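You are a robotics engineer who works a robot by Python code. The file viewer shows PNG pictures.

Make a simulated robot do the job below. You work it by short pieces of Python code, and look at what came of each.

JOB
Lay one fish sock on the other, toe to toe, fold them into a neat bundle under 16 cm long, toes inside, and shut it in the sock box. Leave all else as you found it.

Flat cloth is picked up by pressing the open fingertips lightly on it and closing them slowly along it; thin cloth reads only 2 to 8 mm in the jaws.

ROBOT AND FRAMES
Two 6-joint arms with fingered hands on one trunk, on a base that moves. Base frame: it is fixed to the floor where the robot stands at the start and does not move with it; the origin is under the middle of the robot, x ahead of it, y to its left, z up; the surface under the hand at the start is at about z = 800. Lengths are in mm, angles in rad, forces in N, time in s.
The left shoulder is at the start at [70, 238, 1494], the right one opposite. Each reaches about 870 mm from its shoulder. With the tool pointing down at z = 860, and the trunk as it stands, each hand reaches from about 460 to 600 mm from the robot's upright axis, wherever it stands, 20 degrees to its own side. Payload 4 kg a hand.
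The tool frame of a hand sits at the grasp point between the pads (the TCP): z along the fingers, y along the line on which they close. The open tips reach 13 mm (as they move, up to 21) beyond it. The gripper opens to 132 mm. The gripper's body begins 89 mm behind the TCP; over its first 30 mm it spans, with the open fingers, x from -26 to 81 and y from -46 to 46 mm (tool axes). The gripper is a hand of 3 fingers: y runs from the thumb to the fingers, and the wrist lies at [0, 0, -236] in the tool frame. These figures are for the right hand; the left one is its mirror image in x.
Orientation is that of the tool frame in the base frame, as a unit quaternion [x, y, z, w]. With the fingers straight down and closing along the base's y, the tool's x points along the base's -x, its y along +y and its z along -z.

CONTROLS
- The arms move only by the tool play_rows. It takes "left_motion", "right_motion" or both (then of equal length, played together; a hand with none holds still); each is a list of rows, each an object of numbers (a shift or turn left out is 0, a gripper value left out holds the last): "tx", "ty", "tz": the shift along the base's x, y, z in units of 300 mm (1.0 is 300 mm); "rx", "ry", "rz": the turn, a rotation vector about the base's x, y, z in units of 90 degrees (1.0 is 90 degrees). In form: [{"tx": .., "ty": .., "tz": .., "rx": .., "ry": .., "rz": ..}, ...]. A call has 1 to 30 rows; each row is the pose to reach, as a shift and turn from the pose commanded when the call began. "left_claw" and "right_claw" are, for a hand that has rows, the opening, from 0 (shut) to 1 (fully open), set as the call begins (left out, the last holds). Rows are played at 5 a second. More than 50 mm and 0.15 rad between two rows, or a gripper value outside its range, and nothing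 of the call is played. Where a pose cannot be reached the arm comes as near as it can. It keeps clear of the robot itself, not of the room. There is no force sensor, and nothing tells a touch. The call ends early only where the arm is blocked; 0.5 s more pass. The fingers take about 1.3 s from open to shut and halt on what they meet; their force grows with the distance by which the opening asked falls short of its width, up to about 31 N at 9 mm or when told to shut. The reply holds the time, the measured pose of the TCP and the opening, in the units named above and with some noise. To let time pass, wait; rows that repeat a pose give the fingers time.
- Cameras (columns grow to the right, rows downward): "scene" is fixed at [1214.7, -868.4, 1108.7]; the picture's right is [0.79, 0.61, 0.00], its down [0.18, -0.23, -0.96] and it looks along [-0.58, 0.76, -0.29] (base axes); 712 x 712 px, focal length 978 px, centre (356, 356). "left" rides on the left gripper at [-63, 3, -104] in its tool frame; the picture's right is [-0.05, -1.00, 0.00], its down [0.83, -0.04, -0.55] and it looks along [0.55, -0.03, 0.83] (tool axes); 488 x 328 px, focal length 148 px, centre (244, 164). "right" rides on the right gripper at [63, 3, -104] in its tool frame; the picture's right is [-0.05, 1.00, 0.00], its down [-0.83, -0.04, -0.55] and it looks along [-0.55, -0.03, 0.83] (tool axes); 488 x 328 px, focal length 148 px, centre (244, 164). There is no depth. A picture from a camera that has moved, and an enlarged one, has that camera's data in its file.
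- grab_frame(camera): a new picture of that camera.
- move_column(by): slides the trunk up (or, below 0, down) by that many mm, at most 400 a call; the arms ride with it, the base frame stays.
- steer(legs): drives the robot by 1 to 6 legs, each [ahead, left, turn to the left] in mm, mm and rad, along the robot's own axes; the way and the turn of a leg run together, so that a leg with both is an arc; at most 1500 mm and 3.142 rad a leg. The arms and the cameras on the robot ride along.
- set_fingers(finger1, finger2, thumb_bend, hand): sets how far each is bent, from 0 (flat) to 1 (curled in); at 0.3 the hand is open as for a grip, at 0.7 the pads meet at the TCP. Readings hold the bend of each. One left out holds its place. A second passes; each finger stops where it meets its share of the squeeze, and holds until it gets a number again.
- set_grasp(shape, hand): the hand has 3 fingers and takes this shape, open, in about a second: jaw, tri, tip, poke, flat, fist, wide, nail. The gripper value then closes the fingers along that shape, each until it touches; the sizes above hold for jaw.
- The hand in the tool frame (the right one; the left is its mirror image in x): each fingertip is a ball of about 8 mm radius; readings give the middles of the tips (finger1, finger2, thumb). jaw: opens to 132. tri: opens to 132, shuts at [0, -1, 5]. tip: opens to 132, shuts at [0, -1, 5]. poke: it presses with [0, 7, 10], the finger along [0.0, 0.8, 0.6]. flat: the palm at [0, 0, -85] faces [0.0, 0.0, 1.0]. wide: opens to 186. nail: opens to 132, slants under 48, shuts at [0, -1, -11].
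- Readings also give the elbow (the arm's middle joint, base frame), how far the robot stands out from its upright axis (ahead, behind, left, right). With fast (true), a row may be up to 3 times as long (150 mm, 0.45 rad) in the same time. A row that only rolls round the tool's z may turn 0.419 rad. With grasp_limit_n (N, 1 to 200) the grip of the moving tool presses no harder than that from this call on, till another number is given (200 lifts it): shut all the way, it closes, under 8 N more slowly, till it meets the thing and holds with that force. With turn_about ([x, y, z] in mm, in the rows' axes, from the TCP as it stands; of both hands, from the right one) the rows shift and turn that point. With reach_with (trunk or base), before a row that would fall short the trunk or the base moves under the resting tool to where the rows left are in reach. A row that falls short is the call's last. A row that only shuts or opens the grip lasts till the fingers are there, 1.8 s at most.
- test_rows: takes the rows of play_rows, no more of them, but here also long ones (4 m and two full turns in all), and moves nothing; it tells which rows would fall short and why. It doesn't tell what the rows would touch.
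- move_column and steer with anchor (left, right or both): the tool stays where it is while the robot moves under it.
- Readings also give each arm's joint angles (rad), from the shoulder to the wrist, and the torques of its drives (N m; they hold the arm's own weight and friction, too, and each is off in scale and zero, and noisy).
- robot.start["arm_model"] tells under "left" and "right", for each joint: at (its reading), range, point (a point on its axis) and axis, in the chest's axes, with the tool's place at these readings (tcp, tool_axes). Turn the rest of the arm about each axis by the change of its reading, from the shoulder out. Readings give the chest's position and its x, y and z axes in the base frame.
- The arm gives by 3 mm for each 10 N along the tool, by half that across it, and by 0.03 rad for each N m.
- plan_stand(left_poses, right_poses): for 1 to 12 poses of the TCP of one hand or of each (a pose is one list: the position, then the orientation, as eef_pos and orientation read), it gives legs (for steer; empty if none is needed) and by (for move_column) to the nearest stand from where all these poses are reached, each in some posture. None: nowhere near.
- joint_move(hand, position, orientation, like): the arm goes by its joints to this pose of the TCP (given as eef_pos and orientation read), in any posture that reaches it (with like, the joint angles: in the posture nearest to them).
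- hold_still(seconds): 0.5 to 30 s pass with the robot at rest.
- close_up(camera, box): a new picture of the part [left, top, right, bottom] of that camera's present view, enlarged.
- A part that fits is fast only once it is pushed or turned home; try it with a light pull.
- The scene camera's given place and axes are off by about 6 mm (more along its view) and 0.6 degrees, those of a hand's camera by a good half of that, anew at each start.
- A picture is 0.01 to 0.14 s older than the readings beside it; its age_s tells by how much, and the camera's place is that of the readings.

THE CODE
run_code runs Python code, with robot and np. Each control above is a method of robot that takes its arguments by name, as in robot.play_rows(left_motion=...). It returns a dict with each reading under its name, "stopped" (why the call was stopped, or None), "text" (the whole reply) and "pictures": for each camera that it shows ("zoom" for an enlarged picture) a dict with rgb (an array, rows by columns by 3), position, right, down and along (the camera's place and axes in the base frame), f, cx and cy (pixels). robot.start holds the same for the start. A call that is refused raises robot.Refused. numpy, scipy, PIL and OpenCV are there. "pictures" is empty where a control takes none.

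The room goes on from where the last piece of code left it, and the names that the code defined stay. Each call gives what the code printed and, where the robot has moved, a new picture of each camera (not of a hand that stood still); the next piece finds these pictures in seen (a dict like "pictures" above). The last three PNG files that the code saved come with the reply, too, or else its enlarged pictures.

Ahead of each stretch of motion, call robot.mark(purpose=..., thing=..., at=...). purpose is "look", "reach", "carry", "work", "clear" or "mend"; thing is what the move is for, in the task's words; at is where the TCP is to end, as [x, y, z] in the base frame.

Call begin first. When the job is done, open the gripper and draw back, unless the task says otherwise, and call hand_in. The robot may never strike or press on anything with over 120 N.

Request:
begin()

```text
The code runs in /workdir/runs/start0.
time: 0.0
left_eef_pos: [420.6, 244.8, 1021.6]
left_orientation: [0.001, 1.0, 0.0, -0.001]
left_gripper_width: 132.1
left_shape: jaw
left_bend: [0.3, 0.3, 0.3]
left_fingertips: [[-11.7, 73.3, 5.2], [11.7, 74.1, 4.9], [0.2, -75.0, 3.5]]
left_joint angles: [0.037, 0.028, 0.0, 1.897, 0.03, -1.932, 1.58]
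left_joint torques: [7.53, 0.05, 0.03, 4.67, -0.02, 0.05, 0.02]
left_elbow: [113.1, 248.9, 1176.7]
right_eef_pos: [487.2, -173.7, 953.8]
right_orientation: [-0.001, 1.0, 0.0, 0.0]
right_gripper_width: 131.6
right_shape: jaw
right_bend: [0.3, 0.3, 0.3]
right_fingertips: [[12.6, 74.5, 5.3], [-12.5, 74.4, 4.5], [-0.3, -74.8, 3.7]]
right_joint angles: [0.222, -0.164, 0.0, 1.436, -0.161, -1.658, -1.55]
right_joint torques: [10.15, -2.85, 0.21, 5.93, 0.05, -0.03, 0.04]
right_elbow: [169.5, -184.6, 1191.5]
trunk travel left (down, up): [-940.0, 0.0]
robot x, y, heading: [2.5, 0.8, 0.004]
stands out: [526.0, 235.0, 328.0, 300.0]
chest position: [3.8, 0.8, 1493.9]
chest axes: [[1.0, 0.0, -0.0021], [0.0, 1.0, -0.0003], [0.0021, 0.0003, 1.0]]
at 0 s; pictures: scene, right, left
```

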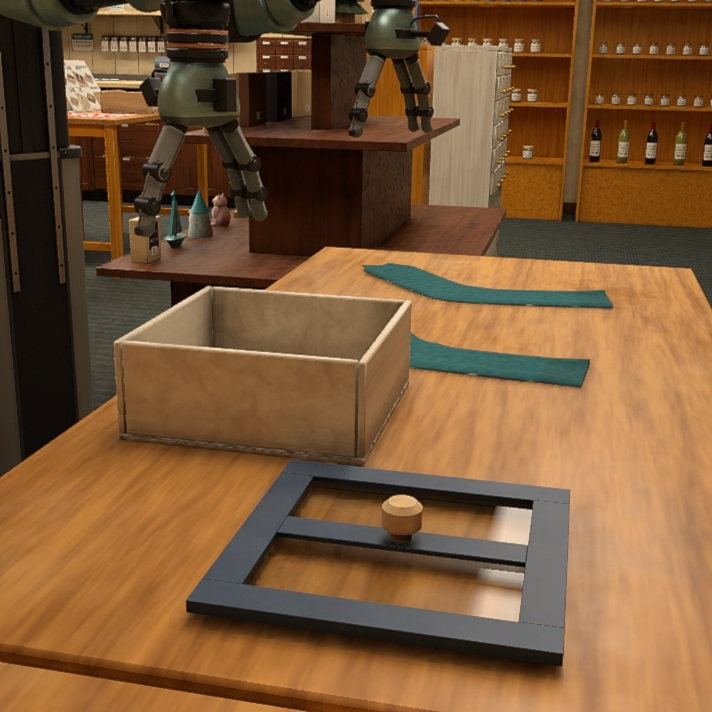

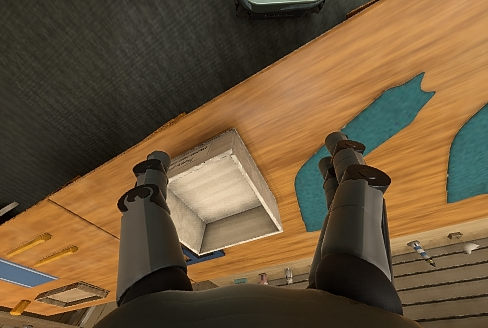

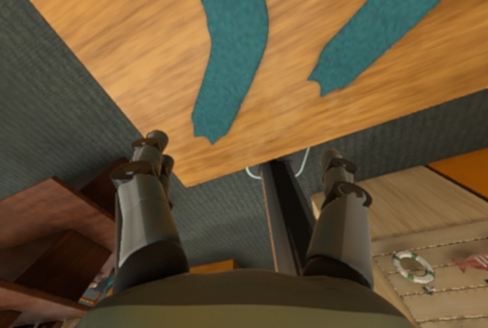

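```python
from PIL import Image
import json
print(robot.start.keys())
for k,v in robot.start['pictures'].items():
    print(k,{a:(b if a!='rgb' else b.shape) for a,b in v.items()})
print(robot.start['arm_model'])
z1=robot.close_up(camera='scene',box=[340,220,640,420])
z2=robot.close_up(camera='scene',box=[90,240,440,490])
z3=robot.close_up(camera='scene',box=[170,420,590,700])
```

```text
dict_keys(['stopped', 'text', 'time', 'left_eef_pos', 'left_orientation', 'left_gripper_width', 'left_shape', 'left_bend', 'left_fingertips', 'left_joint angles', 'left_joint torques', 'left_elbow', 'right_eef_pos', 'right_orientation', 'right_gripper_width', 'right_shape', 'right_bend', 'right_fingertips', 'right_joint angles', 'right_joint torques', 'right_elbow', 'trunk travel left (down, up)', 'robot x, y, heading', 'stands out', 'chest position', 'chest axes', 'pictures', 'arm_model'])
scene {'position': array([1214.7, -868.4, 1108.7]), 'right': array([0.7926, 0.6098, 0.    ]), 'down': array([ 0.1764, -0.2292, -0.9573]), 'along': array([-0.5837,  0.7587, -0.2892]), 'f': 978.1, 'cx': 356.0, 'cy': 356.0, 'age_s': 0.11, 'rgb': (712, 712, 3)}
right {'position': array([ 426.1, -170.7, 1056.6]), 'right': array([ 5.090e-02,  9.987e-01, -2.000e-04]), 'down': array([ 0.8313, -0.0423,  0.5543]), 'along': array([ 0.5536, -0.0283, -0.8323]), 'f': 148.0, 'cx': 244.0, 'cy': 164.0, 'age_s': 0.041, 'rgb': (328, 488, 3)}
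left {'position': array([ 483.7,  248.3, 1126. ]), 'right': array([ 5.160e-02, -9.986e-01, -4.000e-04]), 'down': array([-0.8305, -0.0431,  0.5555]), 'along': array([-0.5548, -0.0284, -0.8316]), 'f': 148.0, 'cx': 244.0, 'cy': 164.0, 'age_s': 0.034, 'rgb': (328, 488, 3)}
{'left': {'at': [0.03718, 0.02758, 0.0, 1.89647, 0.0295, -1.93243, 1.58022], 'range': [[-1.15192, 2.96706], [-0.40143, 2.56563], [0.0, 0.0], [0.03491, 2.51327], [-2.86234, 2.86234], [-2.00713, 2.00713], [-3.00197, 3.00197]], 'point': [[66.9, 167.5, 0.6], [66.9, 237.3, 0.6], [70.7, 240.0, -95.4], [109.4, 246.2, -318.4], [214.4, 246.1, -310.3], [414.8, 244.2, -233.7], [414.9, 244.2, -288.7]], 'axis': [[0.0, -1.0, -0.0003], [0.9992, 0.0, 0.0393], [0.0, 0.0, 0.0], [0.0011, -0.9996, -0.0278], [-0.9342, 0.0089, -0.3568], [-0.0094, -1.0, -0.0003], [-0.0032, -0.0003, 1.0]], 'slides': [False, False, False, False, False, False, False], 'tcp': [415.5, 244.2, -470.1], 'tool_axes': [[-1.0, -0.0001, -0.0032], [-0.0001, 1.0, 0.0003], [0.0032, 0.0003, -1.0]]}, 'right': {'at': [0.22148, -0.16458, 0.0, 1.43606, -0.16127, -1.65806, -1.54968], 'range': [[-1.15192, 2.96706], [-0.40143, 2.56563], [0.0, 0.0], [0.03491, 2.51327], [-2.86234, 2.86234], [-2.00713, 2.00713], [-3.00197, 3.00197]], 'point': [[66.9, -168.3, 0.5], [66.9, -238.1, 0.5], [87.9, -222.3, -92.0], [166.2, -185.5, -301.2], [269.3, -178.4, -321.4], [482.8, -173.7, -302.0], [483.0, -173.7, -357.0]], 'axis': [[0.0, -1.0, -0.0003], [-0.9751, 0.0001, -0.2217], [0.0, 0.0, 0.0], [0.0363, -0.9864, -0.16], [0.9956, 0.022, 0.0906], [0.0221, -0.9998, 0.0], [0.0034, 0.0001, -1.0]], 'slides': [False, False, False, False, False, False, False], 'tcp': [483.6, -173.7, -538.4], 'tool_axes': [[-1.0, -0.001, -0.0034], [-0.001, 1.0, 0.0001], [0.0034, 0.0001, -1.0]]}}
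at 0 s; pictures: 002_zoom.png, 003_zoom.png, 004_zoom.png
```

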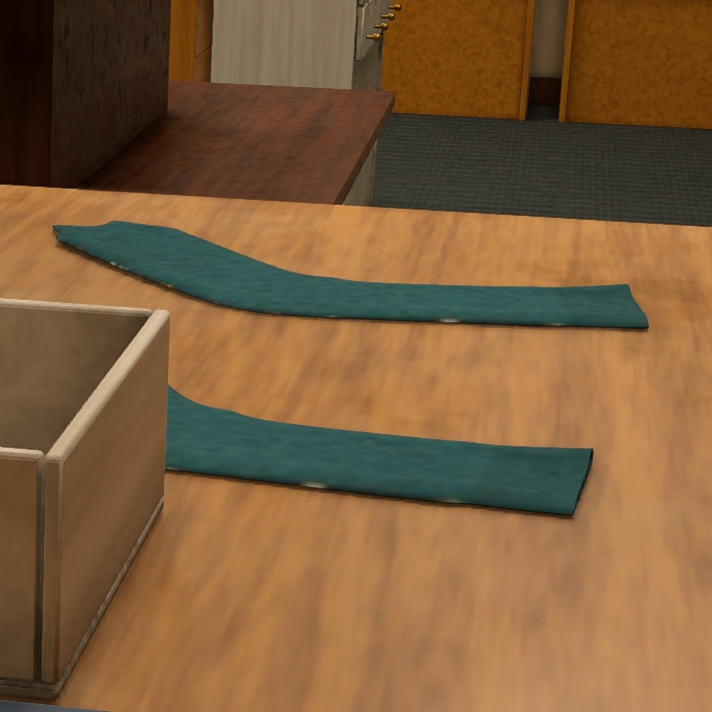

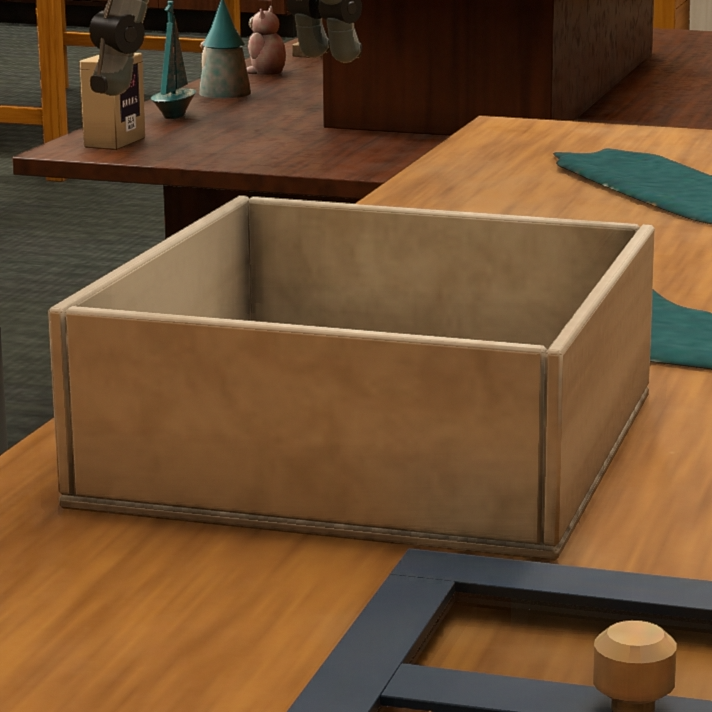

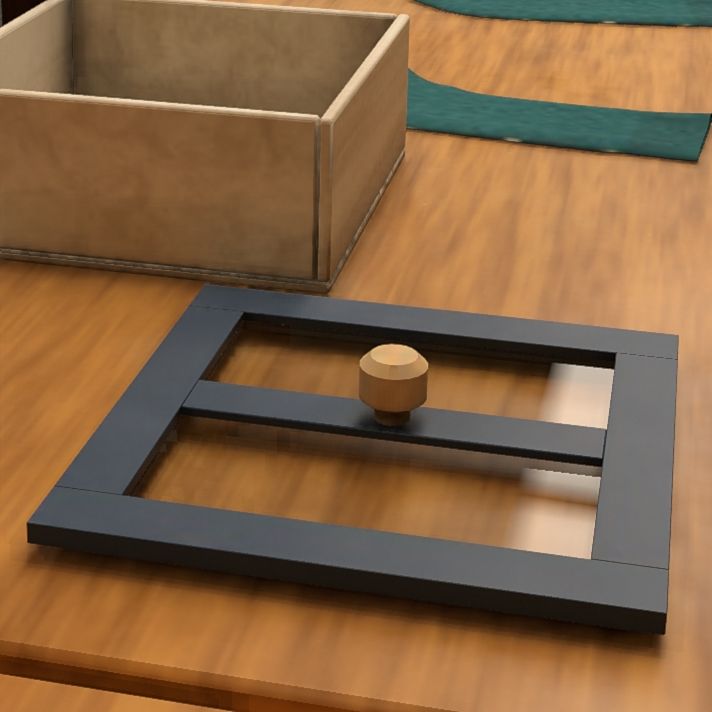

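```python
import cv2
def ray(p,u,v):
    d=np.array(p['along'])+np.array(p['right'])*(u-p['cx'])/p['f']+np.array(p['down'])*(v-p['cy'])/p['f']
    return np.array(p['position'],float),d/np.linalg.norm(d)
def onz(p,u,v,z=800):
    o,d=ray(p,u,v); return o+d*(z-o[2])/d[2]
def proj(p,X):
    X=np.asarray(X,float)-np.array(p['position']); w=X@np.array(p['along'])
    return np.stack([p['cx']+p['f']*(X@np.array(p['right']))/w,p['cy']+p['f']*(X@np.array(p['down']))/w],-1),w
def ortho(p,x0,x1,y0,y1,z=800,s=1.0,grid=50):
    # image up = +x, left = +y
    xs=np.arange(x1,x0,-1/s); ys=np.arange(y1,y0,-1/s)
    X,Y=np.meshgrid(xs,ys,indexing='ij')
    uv,w=proj(p,np.stack([X,Y,np.full_like(X,z)],-1))
    uv[w<=0]=-10
    im=cv2.remap(np.ascontiguousarray(p['rgb']),uv[...,0].astype('f4')-0.5,uv[...,1].astype('f4')-0.5,cv2.INTER_CUBIC)
    if grid:
        ov=im.copy()
        for x in range(int(np.ceil(x0/grid))*grid,int(x1)+1,grid):
            r=int(round((x1-x)*s)); cv2.line(ov,(0,r),(im.shape[1],r),(255,255,255),1)
        for y in range(int(np.ceil(y0/grid))*grid,int(y1)+1,grid):
            c=int(round((y1-y)*s)); cv2.line(ov,(c,0),(c,im.shape[0]),(255,255,255),1)
        im=cv2.addWeighted(ov,0.3,im,0.7,0)
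        for x in range(int(np.ceil(x0/grid))*grid,int(x1)+1,grid):
            r=int(round((x1-x)*s)); cv2.putText(im,str(x),(2,r-2),0,0.4,(255,255,0),1)
        for y in range(int(np.ceil(y0/grid))*grid,int(y1)+1,grid):
            c=int(round((y1-y)*s)); cv2.putText(im,str(y),(c+2,12),0,0.35,(255,255,0),1)
    return im
def save(im,n): Image.fromarray(im).save(n)
P0=robot.start['pictures']
for k in ['scene','right','left']:
    save(ortho(P0[k],250,1100,-700,550,s=0.9),k+'_o.png')
```

```text
at 0 s; pictures: scene_o.png, right_o.png, left_o.png
```

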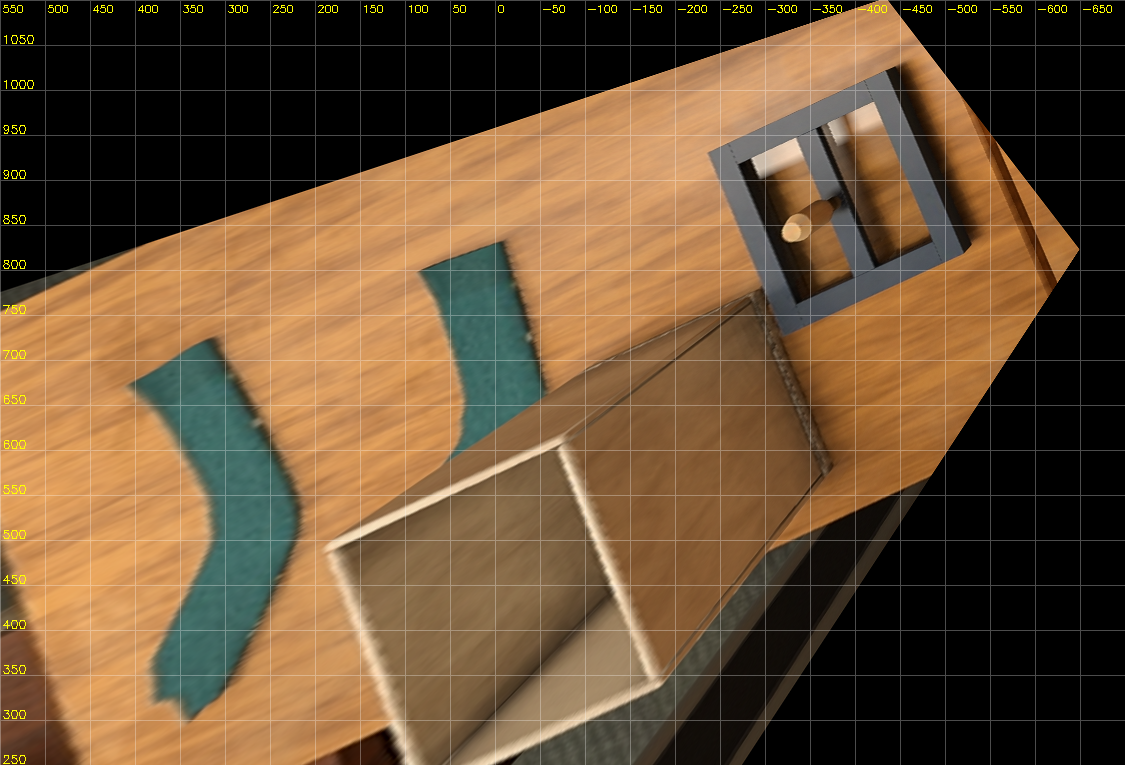

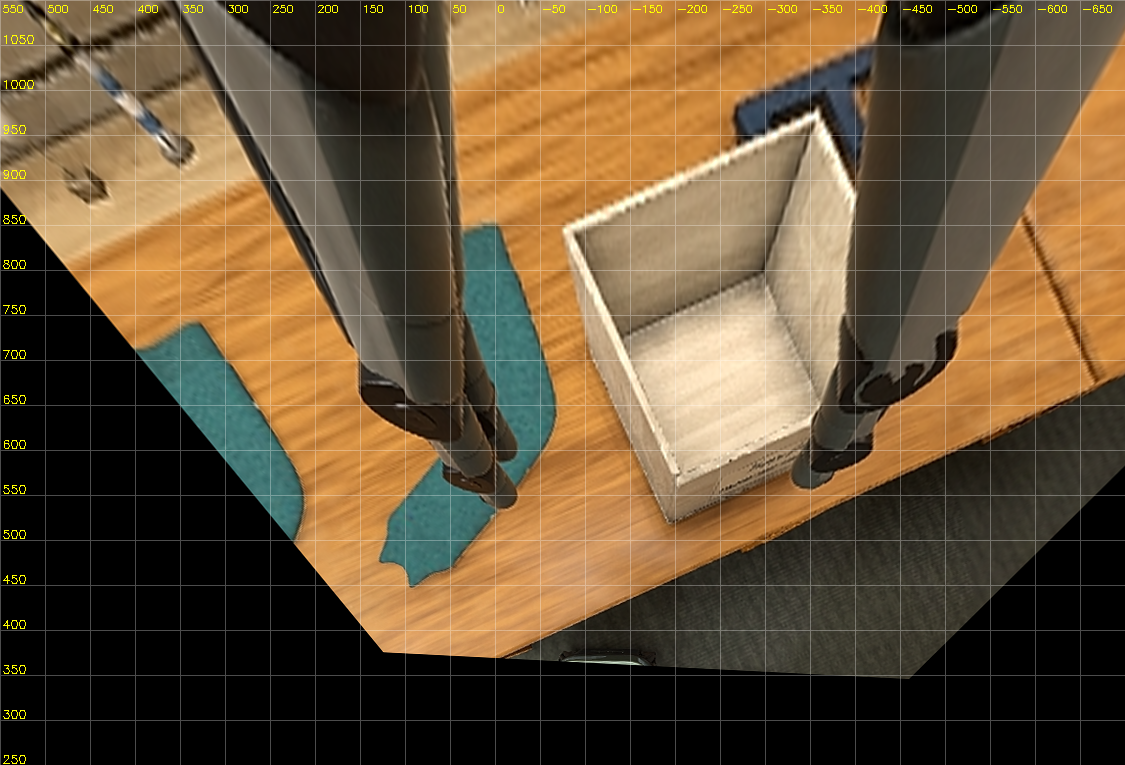

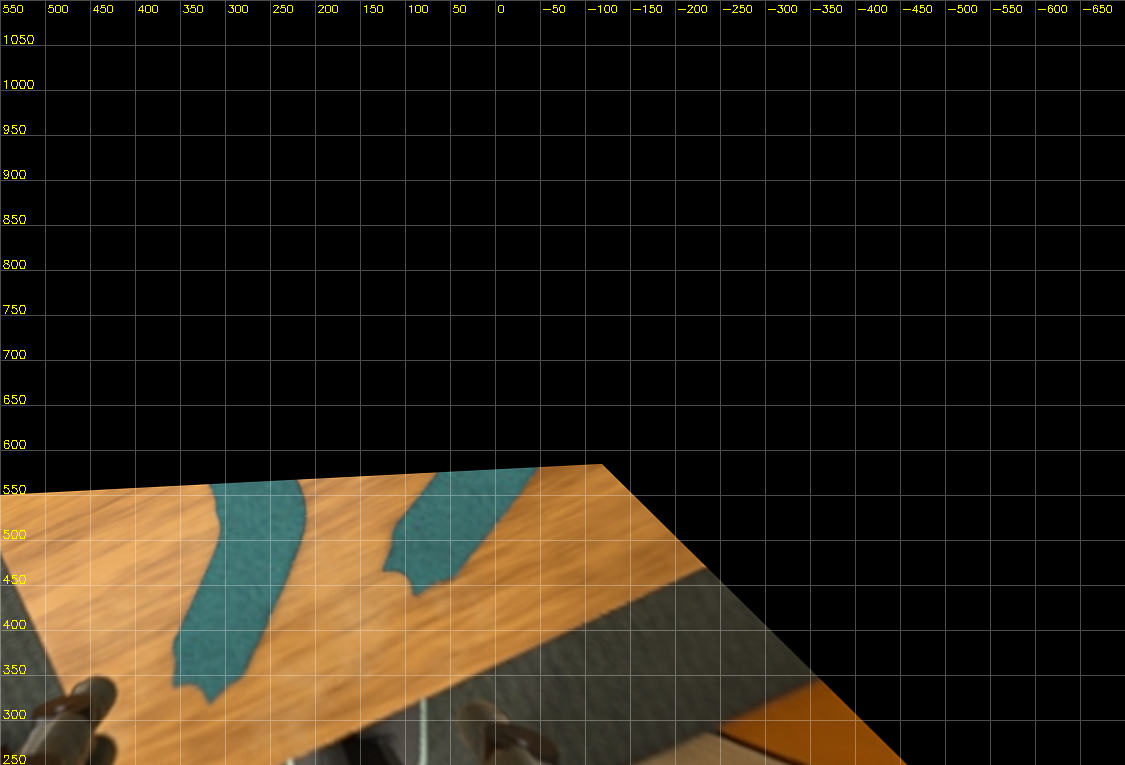

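```python
z1=robot.close_up(camera='right',box=[150,110,300,260])
z2=robot.close_up(camera='right',box=[0,200,160,328])
z3=robot.close_up(camera='left',box=[170,0,370,160])
```

```text
at 0 s; pictures: 005_zoom.png, 006_zoom.png, 007_zoom.png
```

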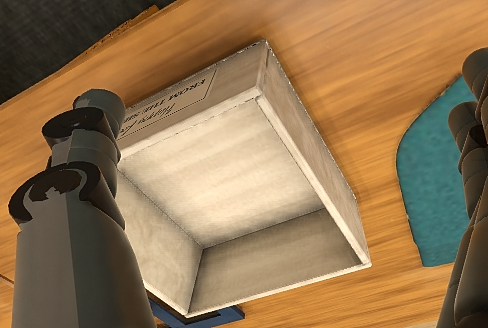

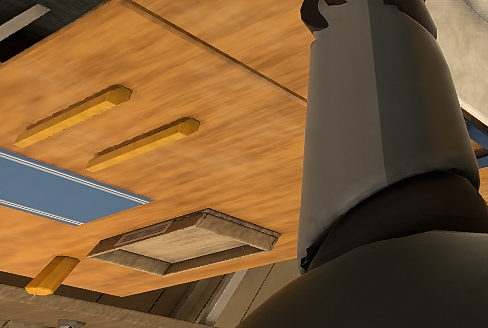

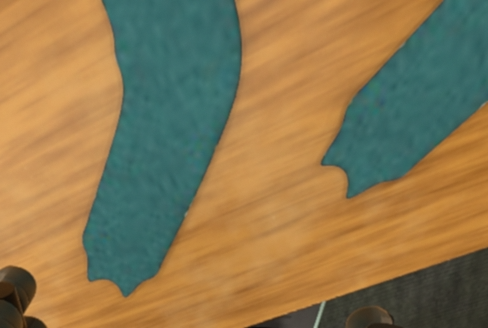

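```python
z1=robot.close_up(camera='scene',box=[520,275,640,395])
z2=robot.close_up(camera='scene',box=[350,230,470,350])
z3=robot.close_up(camera='right',box=[155,125,245,185])
save(z1['pictures']['zoom']['rgb'],'a.png');save(z2['pictures']['zoom']['rgb'],'b.png');save(cv2.resize(z3['pictures']['zoom']['rgb'][::-1,::-1],None,fx=2,fy=2,interpolation=cv2.INTER_CUBIC),'c.png')
print({a:b for a,b in z1['pictures']['zoom'].items() if a!='rgb'})
```

```text
{'position': array([1214.7, -868.4, 1108.7]), 'right': array([0.7926, 0.6098, 0.    ]), 'down': array([ 0.1764, -0.2292, -0.9573]), 'along': array([-0.5837,  0.7587, -0.2892]), 'f': 5803.4, 'cx': -973.1, 'cy': 480.6, 'age_s': 0.11}
at 0 s; pictures: a.png, b.png, c.png
```

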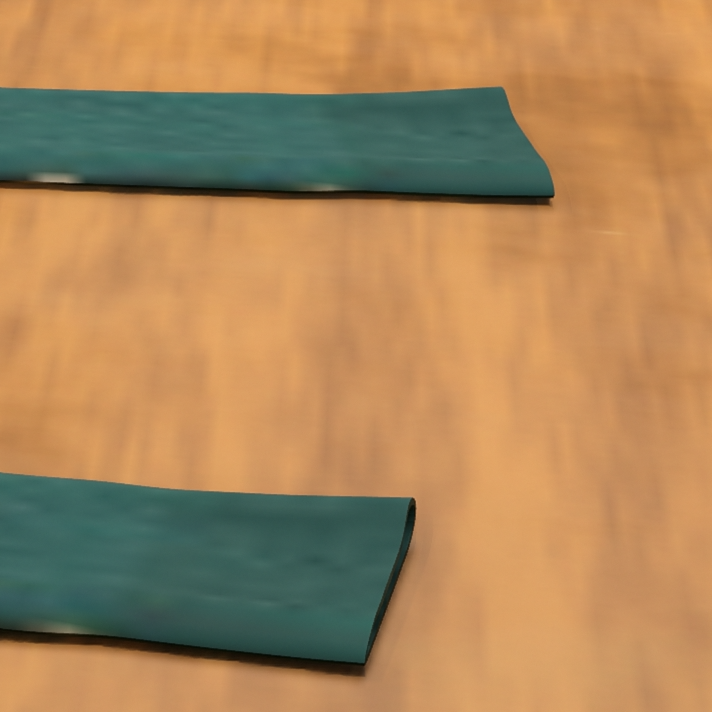

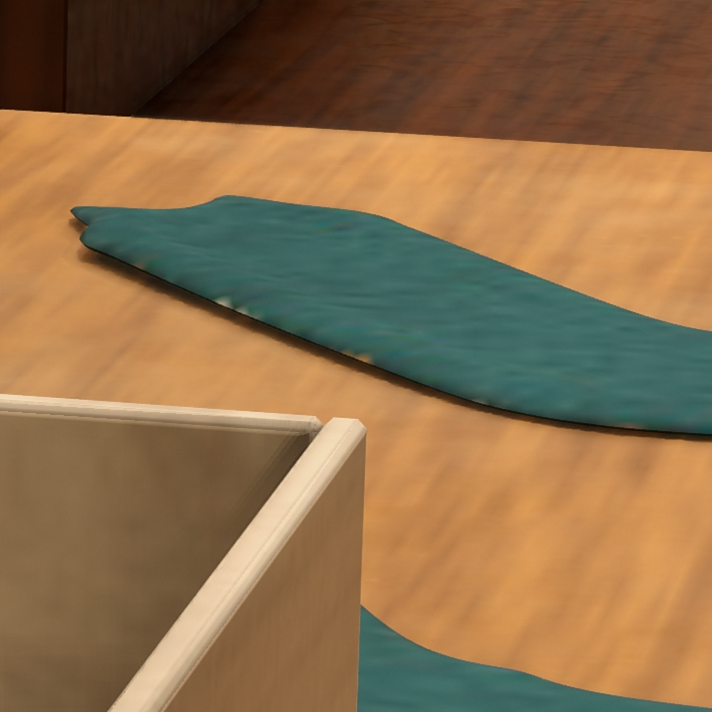

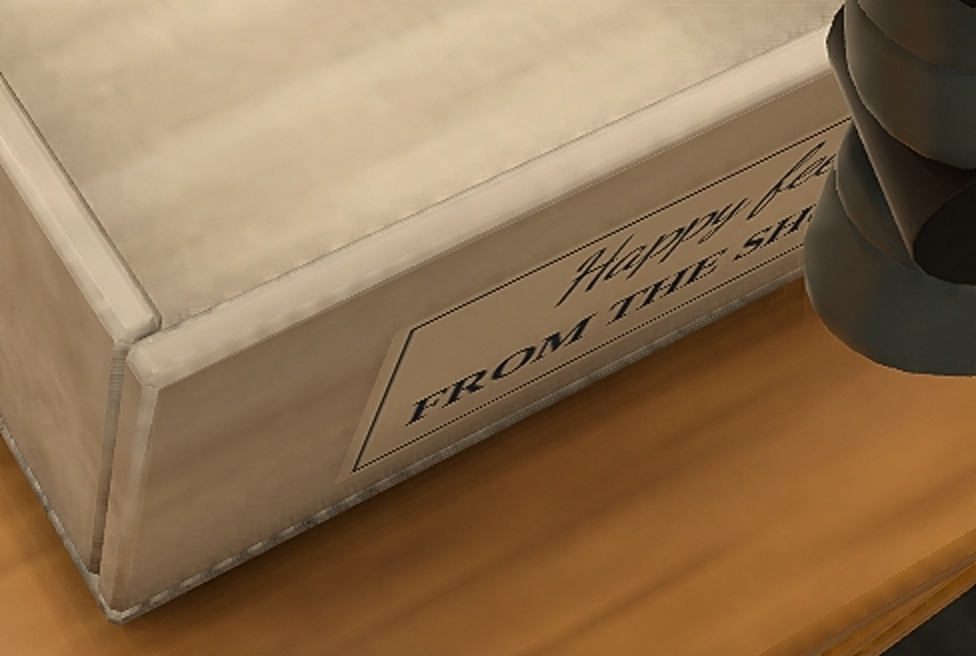

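```python
z1=robot.close_up(camera='right',box=[200,0,400,110])
z2=robot.close_up(camera='left',box=[200,120,360,280])
z3=robot.close_up(camera='scene',box=[0,0,356,356])
save(cv2.resize(z1['pictures']['zoom']['rgb'],None,fx=2,fy=2,interpolation=cv2.INTER_CUBIC),'a.png');save(cv2.resize(z2['pictures']['zoom']['rgb'],None,fx=2,fy=2,interpolation=cv2.INTER_CUBIC),'b.png');save(z3['pictures']['zoom']['rgb'],'c.png')
Z1,Z2,Z3=[z['pictures']['zoom'] for z in (z1,z2,z3)]
for z in (0,100,200,300):
    print(z,[onz(P0['right'],u,v,z).round() for u,v in [(240,8),(250,17),(320,12),(325,3)]],[onz(P0['left'],u,v,z).round() for u,v in [(247,168),(252,178),(300,176),(308,150)]])
```

```text
0 [array([ 184., -179.,    0.]), array([ 220., -129.,    0.]), array([220., 227.,   0.]), array([188., 245.,   0.])] [array([-311.,  180.,    0.]), array([-428.,  123.,    0.]), array([-379., -338.,    0.]), array([ -94., -333.,    0.])]
100 [array([ 207., -178.,  100.]), array([ 239., -133.,  100.]), array([239., 190., 100.]), array([211., 205., 100.])] [array([-240.,  186.,  100.]), array([-347.,  134.,  100.]), array([-302., -286.,  100.]), array([ -43., -281.,  100.])]
200 [array([ 230., -177.,  200.]), array([ 259., -137.,  200.]), array([259., 152., 200.]), array([233., 166., 200.])] [array([-170.,  192.,  200.]), array([-266.,  146.,  200.]), array([-226., -234.,  200.]), array([   8., -229.,  200.])]
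300 [array([ 253., -176.,  300.]), array([ 278., -141.,  300.]), array([278., 114., 300.]), array([256., 127., 300.])] [array([-99., 198., 300.]), array([-185.,  157.,  300.]), array([-149., -182.,  300.]), array([  60., -178.,  300.])]
at 0 s; pictures: a.png, b.png, c.png
```

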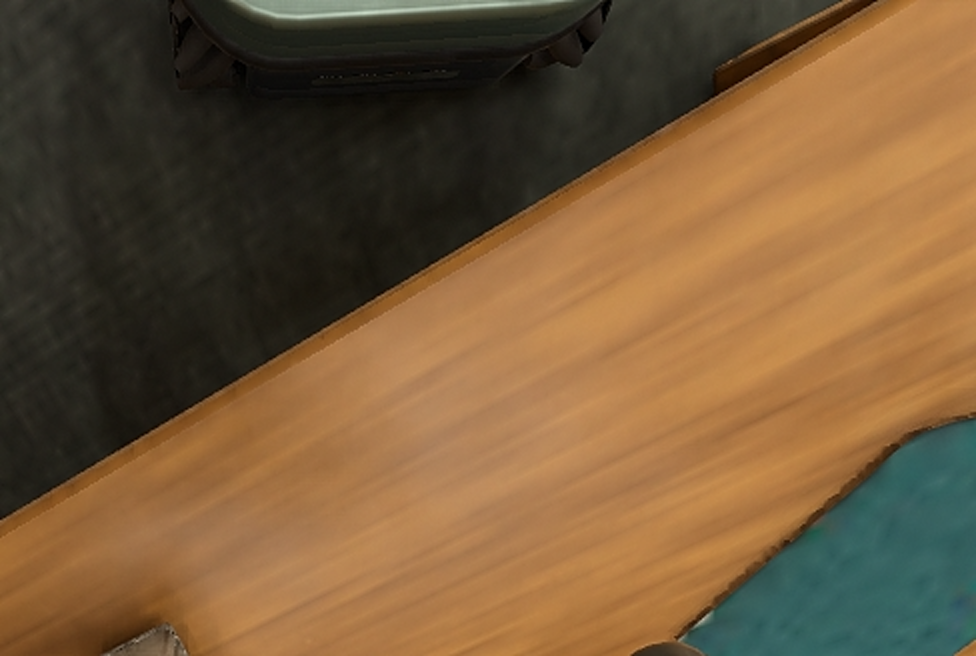

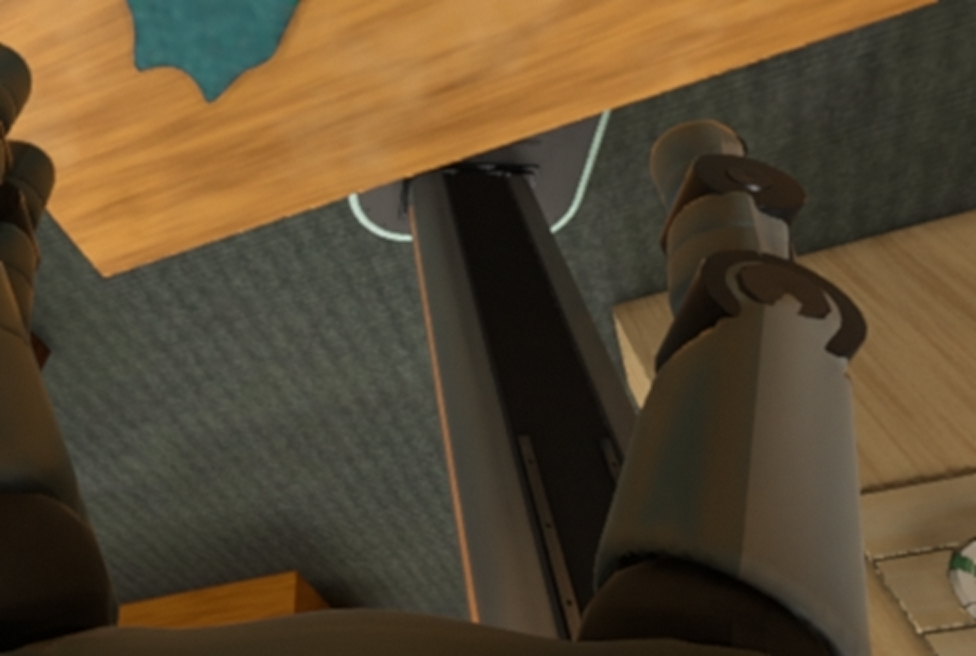

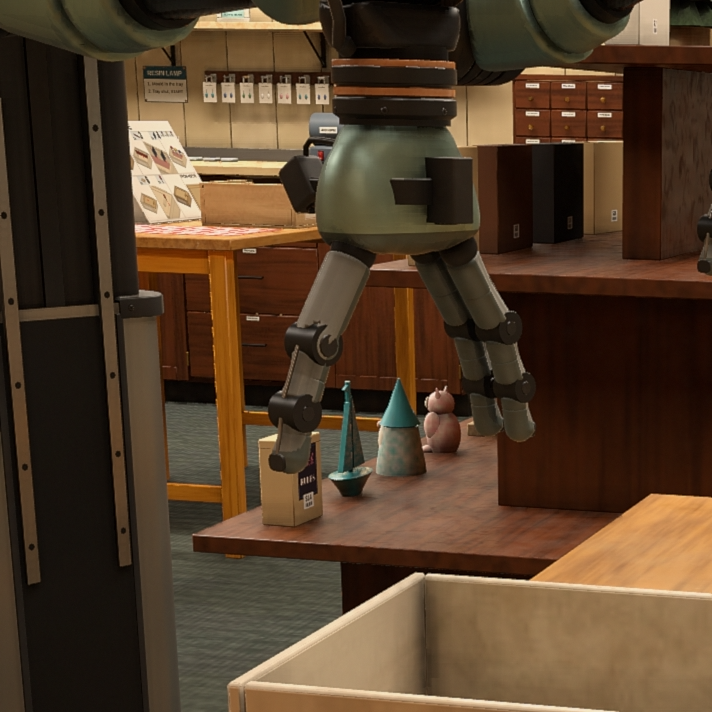

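```python
from scipy.spatial.transform import Rotation as R
from scipy.optimize import least_squares
AM=robot.start['arm_model']
def fk(h,q,full=False):
    m=AM[h]; Rm=np.eye(3); t=np.zeros(3); pts=[]
    for i in range(7):
        p=np.array(m['point'][i]); pts.append(Rm@p+t)
        a=np.array(m['axis'][i])
        if np.linalg.norm(a)<.5: continue
        Ri=R.from_rotvec(a/np.linalg.norm(a)*(q[i]-m['at'][i])).as_matrix()
        t=t+Rm@(p-Ri@p); Rm=Rm@Ri
    pos=Rm@np.array(m['tcp'])+t; Rt=Rm@np.array(m['tool_axes']).T
    return (pos,Rt,pts) if full else (pos,Rt)
IDX=[0,1,3,4,5,6]
def ik(h,pos,Rt,base,q0=None):
    # base: x,y,heading,chest z
    Rb=R.from_euler('z',base[2]).as_matrix(); o=np.array([base[0],base[1],base[3]])
    p=Rb.T@(np.array(pos)-o); Rr=Rb.T@Rt
    rg=np.array(AM[h]['range'])[IDX]
    q0=np.array(AM[h]['at'] if q0 is None else q0,float)
    def f(x):
        q=np.zeros(7); q[IDX]=x; a,b=fk(h,q)
        return np.r_[a-p,200*R.from_matrix(b@Rr.T).as_rotvec()]
    s=least_squares(f,np.clip(q0[IDX],rg[:,0]+1e-3,rg[:,1]-1e-3),bounds=(rg[:,0],rg[:,1]),max_nfev=60)
    q=np.zeros(7); q[IDX]=s.x
    pts=[Rb@x+o for x in fk(h,q,True)[2]]
    return q,np.linalg.norm(s.fun),pts
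def down(yaw_y_deg,tilt=0):
    # tool y along the heading yaw; tilt>0 leans the fingers toward +y of the tool
    a=np.radians(yaw_y_deg); y=np.array([np.cos(a),np.sin(a),0]); z=np.array([0,0,-1.]); x=np.cross(y,z)
    t=np.radians(tilt); z2=np.cos(t)*z+np.sin(t)*y; y2=np.cross(z2,x)
    return np.stack([x,y2,z2],1)
def teal(rgb):
    r,g,b=[rgb[...,i].astype(int) for i in range(3)]
    return ((g-r>22)&(b-r>15)).astype('u1')
def outlines(p,z=803,minpx=150):
    m=teal(p['rgb']); cs,_=cv2.findContours(m,cv2.RETR_EXTERNAL,cv2.CHAIN_APPROX_NONE)
    return [np.array([onz(p,u+.5,v+.5,z) for u,v in c[:,0]]) for c in cs if cv2.contourArea(c)>minpx]
# table edge
eL=[onz(P0['left'],u,v)[:2] for u,v in [(185,187),(486,88)]]
eR=[onz(P0['right'],u,v)[:2] for u,v in [(50,198),(376,0)]]
print(eL,eR)
for e in (eL,eR):
    d=e[1]-e[0]; d/=np.linalg.norm(d); n=np.array([-d[1],d[0]]); n*=np.sign(n[0]); print(np.degrees(np.arctan2(n[1],n[0])),n@e[0])
for h in ('left','right'):
    p=AM[h]['point']; print(h,np.linalg.norm(np.subtract(p[3],p[1])),np.linalg.norm(np.subtract(p[5],p[3])))
# furniture behind
for z in (0,400,800): print(z,onz(P0['left'],311,195,z).round(),onz(P0['left'],320,220,z).round(),onz(P0['left'],486,152,z).round(), onz(P0['right'],347,16,z).round())
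```

```text
[array([175.49750754, 407.11564646]), array([ 470.87773333, -229.861822  ])] [array([ 672.92515087, -661.22471192]), array([368.9565491 ,  -9.41754259])]
24.878174519680684 330.4816886220952
25.001871982699758 330.402794489064
left 321.94170279726114 316.9341414237349
right 321.94741806698806 316.82083264835984
0 [-627. -522.    0.] [-1042.  -762.     0.] [  -34. -1879.     0.] [242. 370.   0.]
400 [-232. -248.  400.] [-500. -403.  400.] [  150. -1124.   400.] [311. 165. 400.]
800 [162.  25. 800.] [ 42. -44. 800.] [ 334. -368.  800.] [381. -40. 800.]
at 0 s; pictures: none, as the robot has not moved
```

```python
N=np.array([np.cos(np.radians(25)),np.sin(np.radians(25))]); T=np.array([-N[1],N[0]])
def stand(hd,t,gap=5):
    d=np.radians(hd-25); ext=235*np.cos(d)+175*abs(np.sin(d))
    c=N*(330-ext-gap)+T*t
    return [c[0],c[1],np.radians(hd)]
poses=[('left',[475,85,812],145,0),('left',[475,85,940],145,0),('left',[355,315,940],163,0),('left',[355,315,815],163,0),('left',[480,285,950],175,0),('left',[590,295,840],190,-30),
 ('right',[815,25,812],15,0),('right',[815,25,940],15,0),('right',[700,352,940],33,0),('right',[700,352,815],33,0),('right',[470,285,850],10,-30)]
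for hd in (25,40):
  for t in (-60,40,140):
    for cz in (1200,1280,1360):
        b=stand(hd,t)+[cz]
        print(hd,t,cz,np.round(b[:2]),[int(ik(h,p,down(y,tl),b)[1]) for h,p,y,tl in poses])
```

```text
25 -60 1200 [107. -16.] [137, 181, 92, 21, 96, 14, 0, 0, 53, 60, 66]
25 -60 1280 [107. -16.] [119, 152, 45, 0, 50, 2, 0, 0, 56, 72, 56]
25 -60 1360 [107. -16.] [98, 129, 9, 0, 5, 0, 21, 0, 64, 93, 51]
25 40 1200 [65. 74.] [187, 210, 120, 58, 123, 69, 0, 0, 16, 27, 44]
25 40 1280 [65. 74.] [164, 197, 79, 35, 85, 56, 6, 0, 21, 43, 13]
25 40 1360 [65. 74.] [140, 180, 44, 18, 59, 37, 29, 0, 33, 66, 0]
25 140 1200 [ 22. 165.] [230, 253, 159, 111, 135, 120, 8, 0, 0, 10, 109]
25 140 1280 [ 22. 165.] [210, 240, 127, 92, 121, 106, 24, 1, 4, 26, 41]
25 140 1360 [ 22. 165.] [190, 222, 101, 73, 108, 85, 47, 13, 16, 49, 0]
40 -60 1200 [ 73. -32.] [186, 207, 107, 41, 90, 66, 0, 15, 22, 33, 29]
40 -60 1280 [ 73. -32.] [163, 196, 64, 21, 69, 52, 0, 0, 27, 49, 0]
40 -60 1360 [ 73. -32.] [139, 179, 29, 4, 56, 33, 9, 0, 39, 72, 4]
40 40 1200 [31. 59.] [238, 264, 148, 99, 126, 122, 0, 0, 0, 8, 62]
40 40 1280 [31. 59.] [218, 249, 115, 81, 120, 103, 0, 0, 3, 24, 33]
40 40 1360 [31. 59.] [196, 230, 89, 62, 107, 82, 19, 0, 14, 47, 0]
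40 140 1200 [-11. 149.] [301, 329, 194, 156, 183, 173, 1, 0, 0, 0, 89]
40 140 1280 [-11. 149.] [280, 313, 168, 139, 176, 159, 17, 0, 0, 9, 57]
40 140 1360 [-11. 149.] [260, 293, 149, 117, 164, 146, 40, 6, 0, 32, 0]
at 0 s; pictures: none, as the robot has not moved
```

```python
def rot(a,t):
    a=np.array(a,float); K=np.array([[0,-a[2],a[1]],[a[2],0,-a[0]],[-a[1],a[0],0]]); return np.eye(3)+np.sin(t)*K+(1-np.cos(t))*K@K
G={}
for h in ('left','right'):
    pos,Rt,pts=fk(h,np.zeros(7),True)
    axs=[]
    for i in IDX:
        q=np.zeros(7); q[i]=.1; axs.append(R.from_matrix(fk(h,q)[1]@Rt.T).as_rotvec()/.1)
    print(h,np.round(pos),np.round(Rt,2).tolist(),np.round(pts).tolist(),np.round(axs,2).tolist())
    G[h]=dict(R0=Rt,pts=np.array(pts),axs=np.array(axs))
```

```text
left [  69.  237. -872.] [[-0.0, 1.0, 0.0], [1.0, 0.0, 0.0], [0.0, 0.0, -1.0]] [[67.0, 168.0, 1.0], [67.0, 237.0, 1.0], [67.0, 237.0, -96.0], [98.0, 237.0, -320.0], [68.0, 237.0, -421.0], [68.0, 237.0, -635.0], [68.0, 237.0, -690.0]] [[0.0, -1.0, -0.0], [1.0, 0.0, 0.0], [0.0, -1.0, -0.0], [-0.0, -0.0, 1.0], [-0.0, -1.0, -0.0], [-0.0, -0.0, 1.0]]
right [  69. -238. -872.] [[-0.0, 1.0, 0.0], [1.0, 0.0, 0.0], [0.0, 0.0, -1.0]] [[67.0, -168.0, 0.0], [67.0, -238.0, 0.0], [67.0, -238.0, -96.0], [98.0, -238.0, -320.0], [68.0, -238.0, -421.0], [68.0, -238.0, -635.0], [68.0, -238.0, -690.0]] [[0.0, -1.0, -0.0], [-1.0, 0.0, -0.0], [-0.0, -1.0, -0.0], [0.0, 0.0, -1.0], [0.0, -1.0, -0.0], [0.0, 0.0, -1.0]]
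at 0 s; pictures: none, as the robot has not moved
```

```python
def Ry(t): c,s=np.cos(t),np.sin(t); return np.array([[c,0,s],[0,1,0],[-s,0,c]])
def Rx(t): c,s=np.cos(t),np.sin(t); return np.array([[1,0,0],[0,c,-s],[0,s,c]])
def Rz(t): c,s=np.cos(t),np.sin(t); return np.array([[c,-s,0],[s,c,0],[0,0,1]])
U=np.array([31,0,-320.5]); Fv=np.array([-30,0,-315.3]); lU,lF=np.linalg.norm(U),np.linalg.norm(Fv)
off=np.arctan2(31,320.5)+np.arctan2(30,315.3)
R00=np.array([[0,1,0],[1,0,0],[0,0,-1.]])
def aik(h,pos,Rt,base):
    sg=1 if h=='left' else -1
    Rb=Rz(base[2]); o=np.array([base[0],base[1],base[3]])
    Rr=Rb.T@Rt; w=Rb.T@(np.array(pos,float)-o)-236.5*Rr[:,2]-np.array([67,237.5*sg,.5])
    d=np.linalg.norm(w); c=(d*d-lU*lU-lF*lF)/(2*lU*lF)
    if c>=1: return None,-(d-lU-lF)/300-.4,None
    q3=np.arccos(c)+off
    v=U+Ry(-q3)@Fv
    s=w[1]/(-v[2])
    if abs(s)>=1: return None,-1,None
    r=np.arcsin(s); v2=Rx(r)@v
    q0=np.arctan2(w[0],-w[2])-np.arctan2(v2[0],-v2[2])
    Ra=Ry(-q0)@Rx(r)@Ry(-q3)
    M=Ra.T@Rr@R00.T   # Rz(a) Ry(b) Rz(c), b=-q5>0
    b=np.arccos(np.clip(M[2,2],-1,1)); a=np.arctan2(M[1,2],M[0,2]); cc=np.arctan2(M[2,1],-M[2,0])
    q=np.array([q0,r*sg,0,q3,a*sg,-b,cc*sg])
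    rg=np.array(AM[h]['range']); mg=np.minimum(q-rg[:,0],rg[:,1]-q); mg[2]=9; mg[3]=min(mg[3],(q3-off-.4)/2)
    el=Rb@(np.array([67,237.5*sg,.5])+Ry(-q0)@Rx(r)@U)+o
    return q,mg.min(),el
print(aik('left',robot.start['left_eef_pos'],R.from_quat(robot.start['left_orientation']).as_matrix(),[3,1,.004,1494]))
print(aik('right',robot.start['right_eef_pos'],R.from_quat(robot.start['right_orientation']).as_matrix(),[3,1,.004,1494]))
def search(poses,hds=range(-20,90,5),ts=range(-600,500,20),czs=range(1160,1495,30),top=6,gap=5):
    out=[]
    for hd in hds:
        for t in ts:
            for cz in czs:
                b=stand(hd,t,gap)+[cz]; m=9
                for h,p,y,tl in poses:
                    m=min(m,aik(h,p,down(y,tl),b)[1])
                    if m<-.3: break
                out.append((m,hd,t,cz))
    out.sort(reverse=True); seen_=set(); res=[]
    for o in out:
        if o[1] not in seen_: seen_.add(o[1]); res.append(o)
    for o in res[:top]: print('  ',round(o[0],3),o[1:],np.round(stand(o[1],o[2],gap)[:2]))
    return res
pB=[('left',[475,85,812],145,0),('left',[475,85,940],145,0),('right',[815,25,812],15,0),('right',[815,25,940],15,0)]
pA=[('left',[355,315,940],163,0),('left',[355,315,815],163,0),('right',[700,352,940],33,0),('right',[700,352,815],33,0)]
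print('B');rB=search(pB,top=10);print('A');rA=search(pA,top=10)
```

```text
(array([ 0.0474967 ,  0.01829069,  0.        ,  1.88077747,  0.01950479,
       -1.93021976,  1.57075255]), np.float64(0.07691023977165612), array([ 115.2051128 ,  244.81260748, 1175.88683948]))
(array([ 0.22207967, -0.15541566,  0.        ,  1.43403752, -0.15214796,
       -1.65772598, -1.54761168]), np.float64(0.24601434282411075), array([ 170.73098089, -186.22013704, 1192.46705161]))
B
   -0.055 (70, -560, 1160) [ 268. -493.]
   -0.081 (75, -580, 1160) [ 281. -509.]
   -0.106 (65, -520, 1190) [ 249. -458.]
   -0.121 (60, -480, 1220) [ 232. -421.]
   -0.169 (55, -420, 1250) [ 208. -366.]
   -0.184 (80, -560, 1160) [ 279. -488.]
   -0.21 (50, -400, 1220) [ 204. -346.]
   -0.222 (45, -360, 1220) [ 192. -308.]
   -0.259 (40, -340, 1220) [ 191. -286.]
   -0.3 (35, -300, 1220) [ 184. -245.]
A
   -0.251 (85, -300, 1160) [ 177. -248.]
   -0.288 (80, -260, 1160) [ 152. -216.]
   -0.3 (75, -200, 1340) [ 121. -164.]
   -0.3 (50, -320, 1190) [ 170. -274.]
   -0.301 (65, -180, 1160) [ 106. -149.]
   -0.301 (-5, 220, 1220) [-62. 214.]
   -0.301 (55, -120, 1280) [ 82. -94.]
   -0.301 (-10, 320, 1190) [-106.  304.]
   -0.301 (0, 460, 1370) [-160.  433.]
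   -0.301 (45, -400, 1160) [ 209. -344.]
at 0 s; pictures: none, as the robot has not moved
```

```python
def search(poses,hds=range(-40,100,5),ts=range(-700,700,20),czs=range(1130,1495,20),top=6,gap=5):
    out=[]
    for hd in hds:
        best=(-.5,)
        for t in ts:
            for cz in czs:
                b=stand(hd,t,gap)+[cz]; m=9
                for h,p,y,tl in poses:
                    m=min(m,aik(h,p,down(y,tl) if np.ndim(y)==0 else y,b)[1])
                    if m<best[0]: break
                if m>best[0]: best=(m,hd,t,cz)
        if len(best)>1: out.append(best)
    out.sort(reverse=True)
    for o in out[:top]: print('  ',round(o[0],3),o[1:],np.round(stand(o[1],o[2],gap)[:2]))
    return out
for nm,ps in dict(B=[('left',[478,85,812],145,0),('right',[812,25,812],15,0)],
   A=[('left',[358,313,815],163,0),('right',[697,350,815],33,0)],
   B2=[('right',[478,85,812],145,0),('left',[812,25,812],15,0)],
   A2=[('right',[358,313,815],163,0),('left',[697,350,815],33,0)]).items():
    print(nm); search(ps,top=8)
```

```text
B
   -0.023 (65, -540, 1130) [ 258. -476.]
   -0.027 (70, -560, 1190) [ 268. -493.]
   -0.03 (60, -500, 1130) [ 240. -440.]
   -0.047 (55, -460, 1150) [ 225. -403.]
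   -0.056 (50, -420, 1170) [ 212. -365.]
   -0.066 (75, -580, 1170) [ 281. -509.]
   -0.079 (45, -380, 1190) [ 201. -326.]
   -0.111 (30, -300, 1190) [ 195. -240.]
A
   -0.218 (85, -300, 1170) [ 177. -248.]
   -0.224 (80, -280, 1150) [ 161. -234.]
   -0.256 (75, -240, 1150) [ 138. -201.]
   -0.292 (70, -200, 1150) [ 116. -166.]
   -0.325 (90, -280, 1150) [ 179. -225.]
   -0.346 (65, -160, 1130) [  97. -131.]
   -0.4 (60, -120, 1130) [ 80. -95.]
   -0.4 (95, -220, 1230) [ 166. -166.]
B2
   -0.4 (-5, -280, 1130) [ 149. -239.]
   -0.401 (-40, -180, 1170) [ 137. -135.]
   -0.402 (-15, -180, 1250) [ 106. -149.]
   -0.402 (20, -400, 1190) [ 238. -331.]
   -0.403 (-30, -60, 1290) [ 68. -35.]
   -0.404 (-35, -80, 1270) [ 85. -49.]
   -0.404 (15, -360, 1230) [ 209. -300.]
   -0.404 (-10, -220, 1230) [ 122. -186.]
A2
   -0.4 (-20, 40, 1190) [15. 51.]
   -0.4 (-30, 180, 1310) [-34. 183.]
   -0.4 (20, -160, 1150) [ 136. -113.]
   -0.401 (-40, 200, 1310) [-24. 210.]
   -0.401 (0, -40, 1210) [ 51. -20.]
   -0.402 (-35, 260, 1330) [-59. 259.]
   -0.402 (-10, 0, 1190) [29. 14.]
   -0.403 (-15, 40, 1230) [13. 50.]
at 0 s; pictures: none, as the robot has not moved
```

```python
z1=robot.close_up(camera='right',box=[130,95,215,152])
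z2=robot.close_up(camera='right',box=[315,0,400,57])
z3=robot.close_up(camera='right',box=[0,150,120,230])
for z,n in ((z1,'a'),(z2,'b'),(z3,'c')):
    im=(255*(z['pictures']['zoom']['rgb']/255.)**0.6).astype('u1')
    save(cv2.resize(im,None,fx=2,fy=2,interpolation=cv2.INTER_CUBIC),n+'.png')
Z1,Z2,Z3=[z['pictures']['zoom'] for z in (z1,z2,z3)]
```

```text
at 0 s; pictures: a.png, b.png, c.png
```

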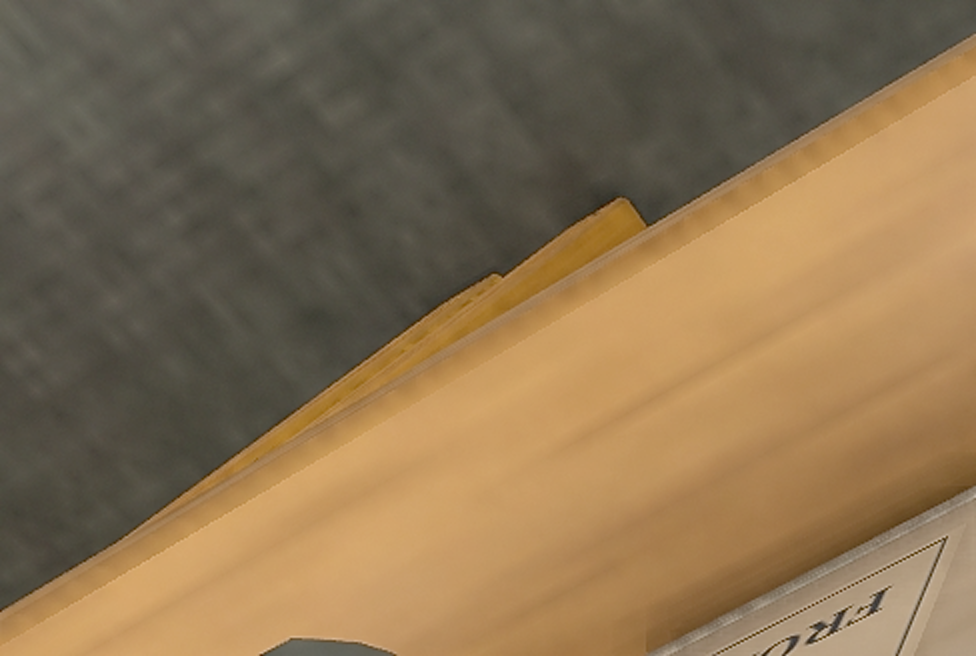

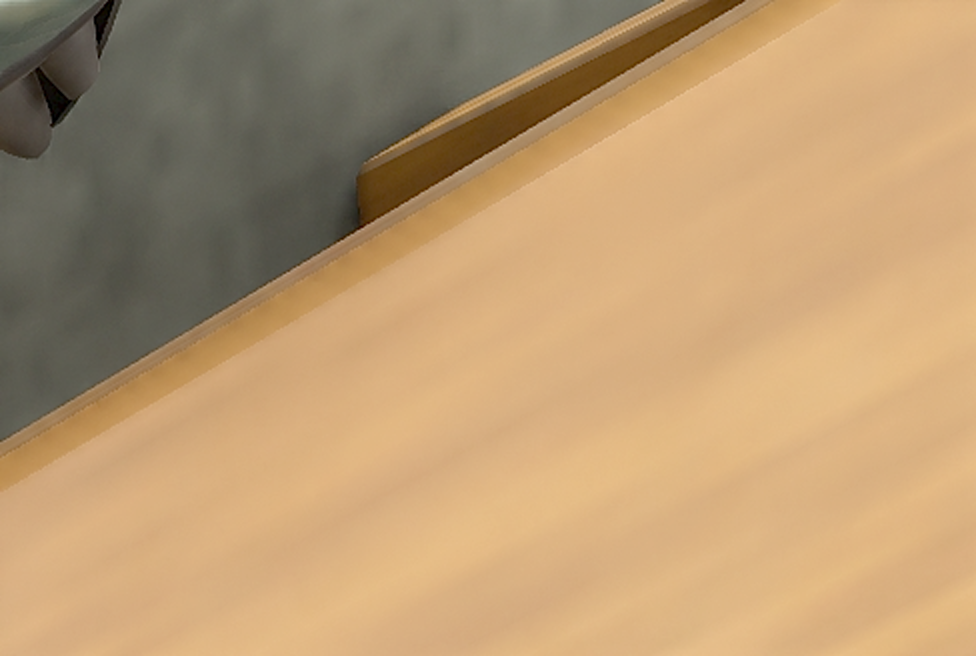

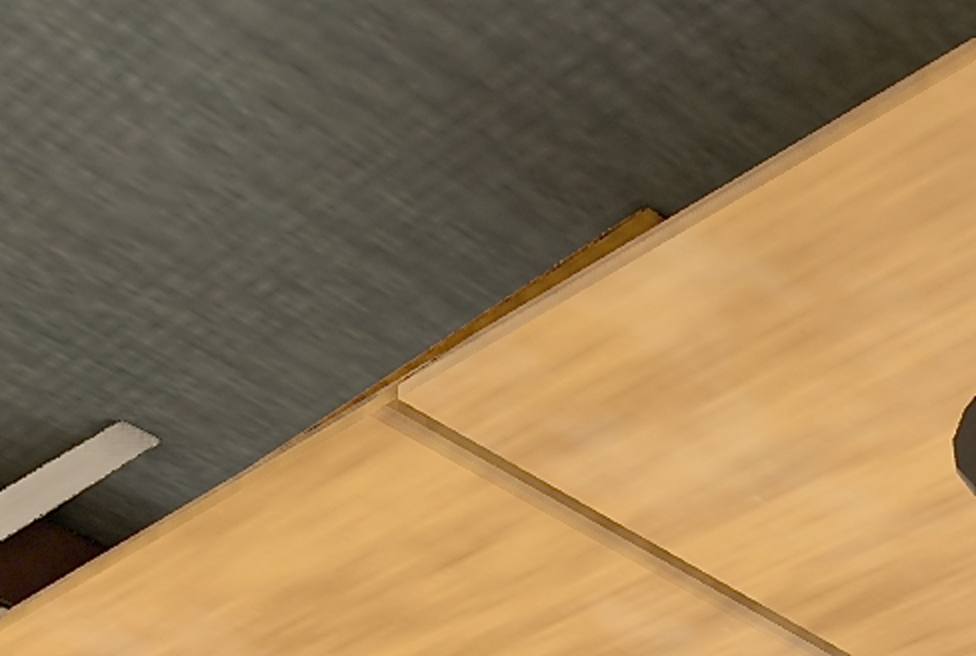

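```python
for Z,u,v in ((Z1,311,99),(Z2,179,89),(Z2,179,114),(Z1,323,113)):
    p=onz(Z,u,v,0); print(p.round(),p[:2]@N,p[:2]@T)
for gap in (-80,-140):
  for nm,ps in dict(B=[('left',[478,85,812],145,0),('right',[812,25,812],15,0),('left',[478,85,850],145,0),('right',[812,25,850],15,0)],
   A=[('left',[358,313,815],163,0),('right',[697,350,815],33,0),('left',[358,313,850],163,0),('right',[697,350,850],33,0)]).items():
    print(gap,nm); search(ps,top=8,gap=gap,hds=range(25,100,5),ts=range(-700,100,20))
```

```text
[ 675. -600.    0.] 358.21900983857097 -829.3794450334185
[239. 365.   0.] 371.0272852488367 229.40173821955685
[256. 370.   0.] 388.36805121006427 227.2793626501495
[ 692. -590.    0.] 378.07496531302326 -827.5250054641326
-80 B
   0.101 (75, -660, 1190) [ 392. -545.]
   0.082 (65, -560, 1270) [ 343. -458.]
   0.079 (60, -520, 1290) [ 326. -422.]
   0.077 (70, -600, 1250) [ 362. -493.]
   0.07 (35, -360, 1310) [ 286. -264.]
   0.068 (55, -480, 1290) [ 311. -385.]
   0.056 (50, -440, 1310) [ 297. -347.]
   0.054 (45, -420, 1310) [ 295. -326.]
-80 A
   -0.057 (85, -400, 1130) [ 297. -303.]
   -0.072 (80, -360, 1150) [ 272. -271.]
   -0.077 (90, -420, 1130) [ 315. -316.]
   -0.082 (75, -320, 1190) [ 248. -237.]
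   -0.1 (70, -280, 1210) [ 227. -203.]
   -0.122 (65, -240, 1230) [ 208. -168.]
   -0.122 (60, -220, 1190) [ 199. -150.]
   -0.147 (55, -180, 1230) [ 184. -113.]
-140 B
   0.162 (75, -660, 1270) [ 446. -520.]
   0.157 (70, -620, 1290) [ 425. -486.]
   0.154 (65, -560, 1330) [ 398. -433.]
   0.15 (50, -460, 1350) [ 360. -340.]
   0.147 (60, -520, 1350) [ 380. -396.]
   0.143 (55, -480, 1350) [ 365. -359.]
   0.122 (45, -420, 1370) [ 349. -301.]
   0.117 (80, -700, 1230) [ 470. -553.]
-140 A
   0.026 (90, -460, 1150) [ 387. -327.]
   0.024 (80, -380, 1210) [ 334. -263.]
   0.023 (85, -420, 1190) [ 360. -296.]
   0.018 (75, -340, 1230) [ 311. -230.]
   0.009 (70, -300, 1250) [ 290. -196.]
   -0.004 (60, -240, 1270) [ 262. -143.]
   -0.005 (55, -200, 1290) [ 247. -106.]
   -0.005 (65, -260, 1270) [ 271. -161.]
at 0 s; pictures: none, as the robot has not moved
```

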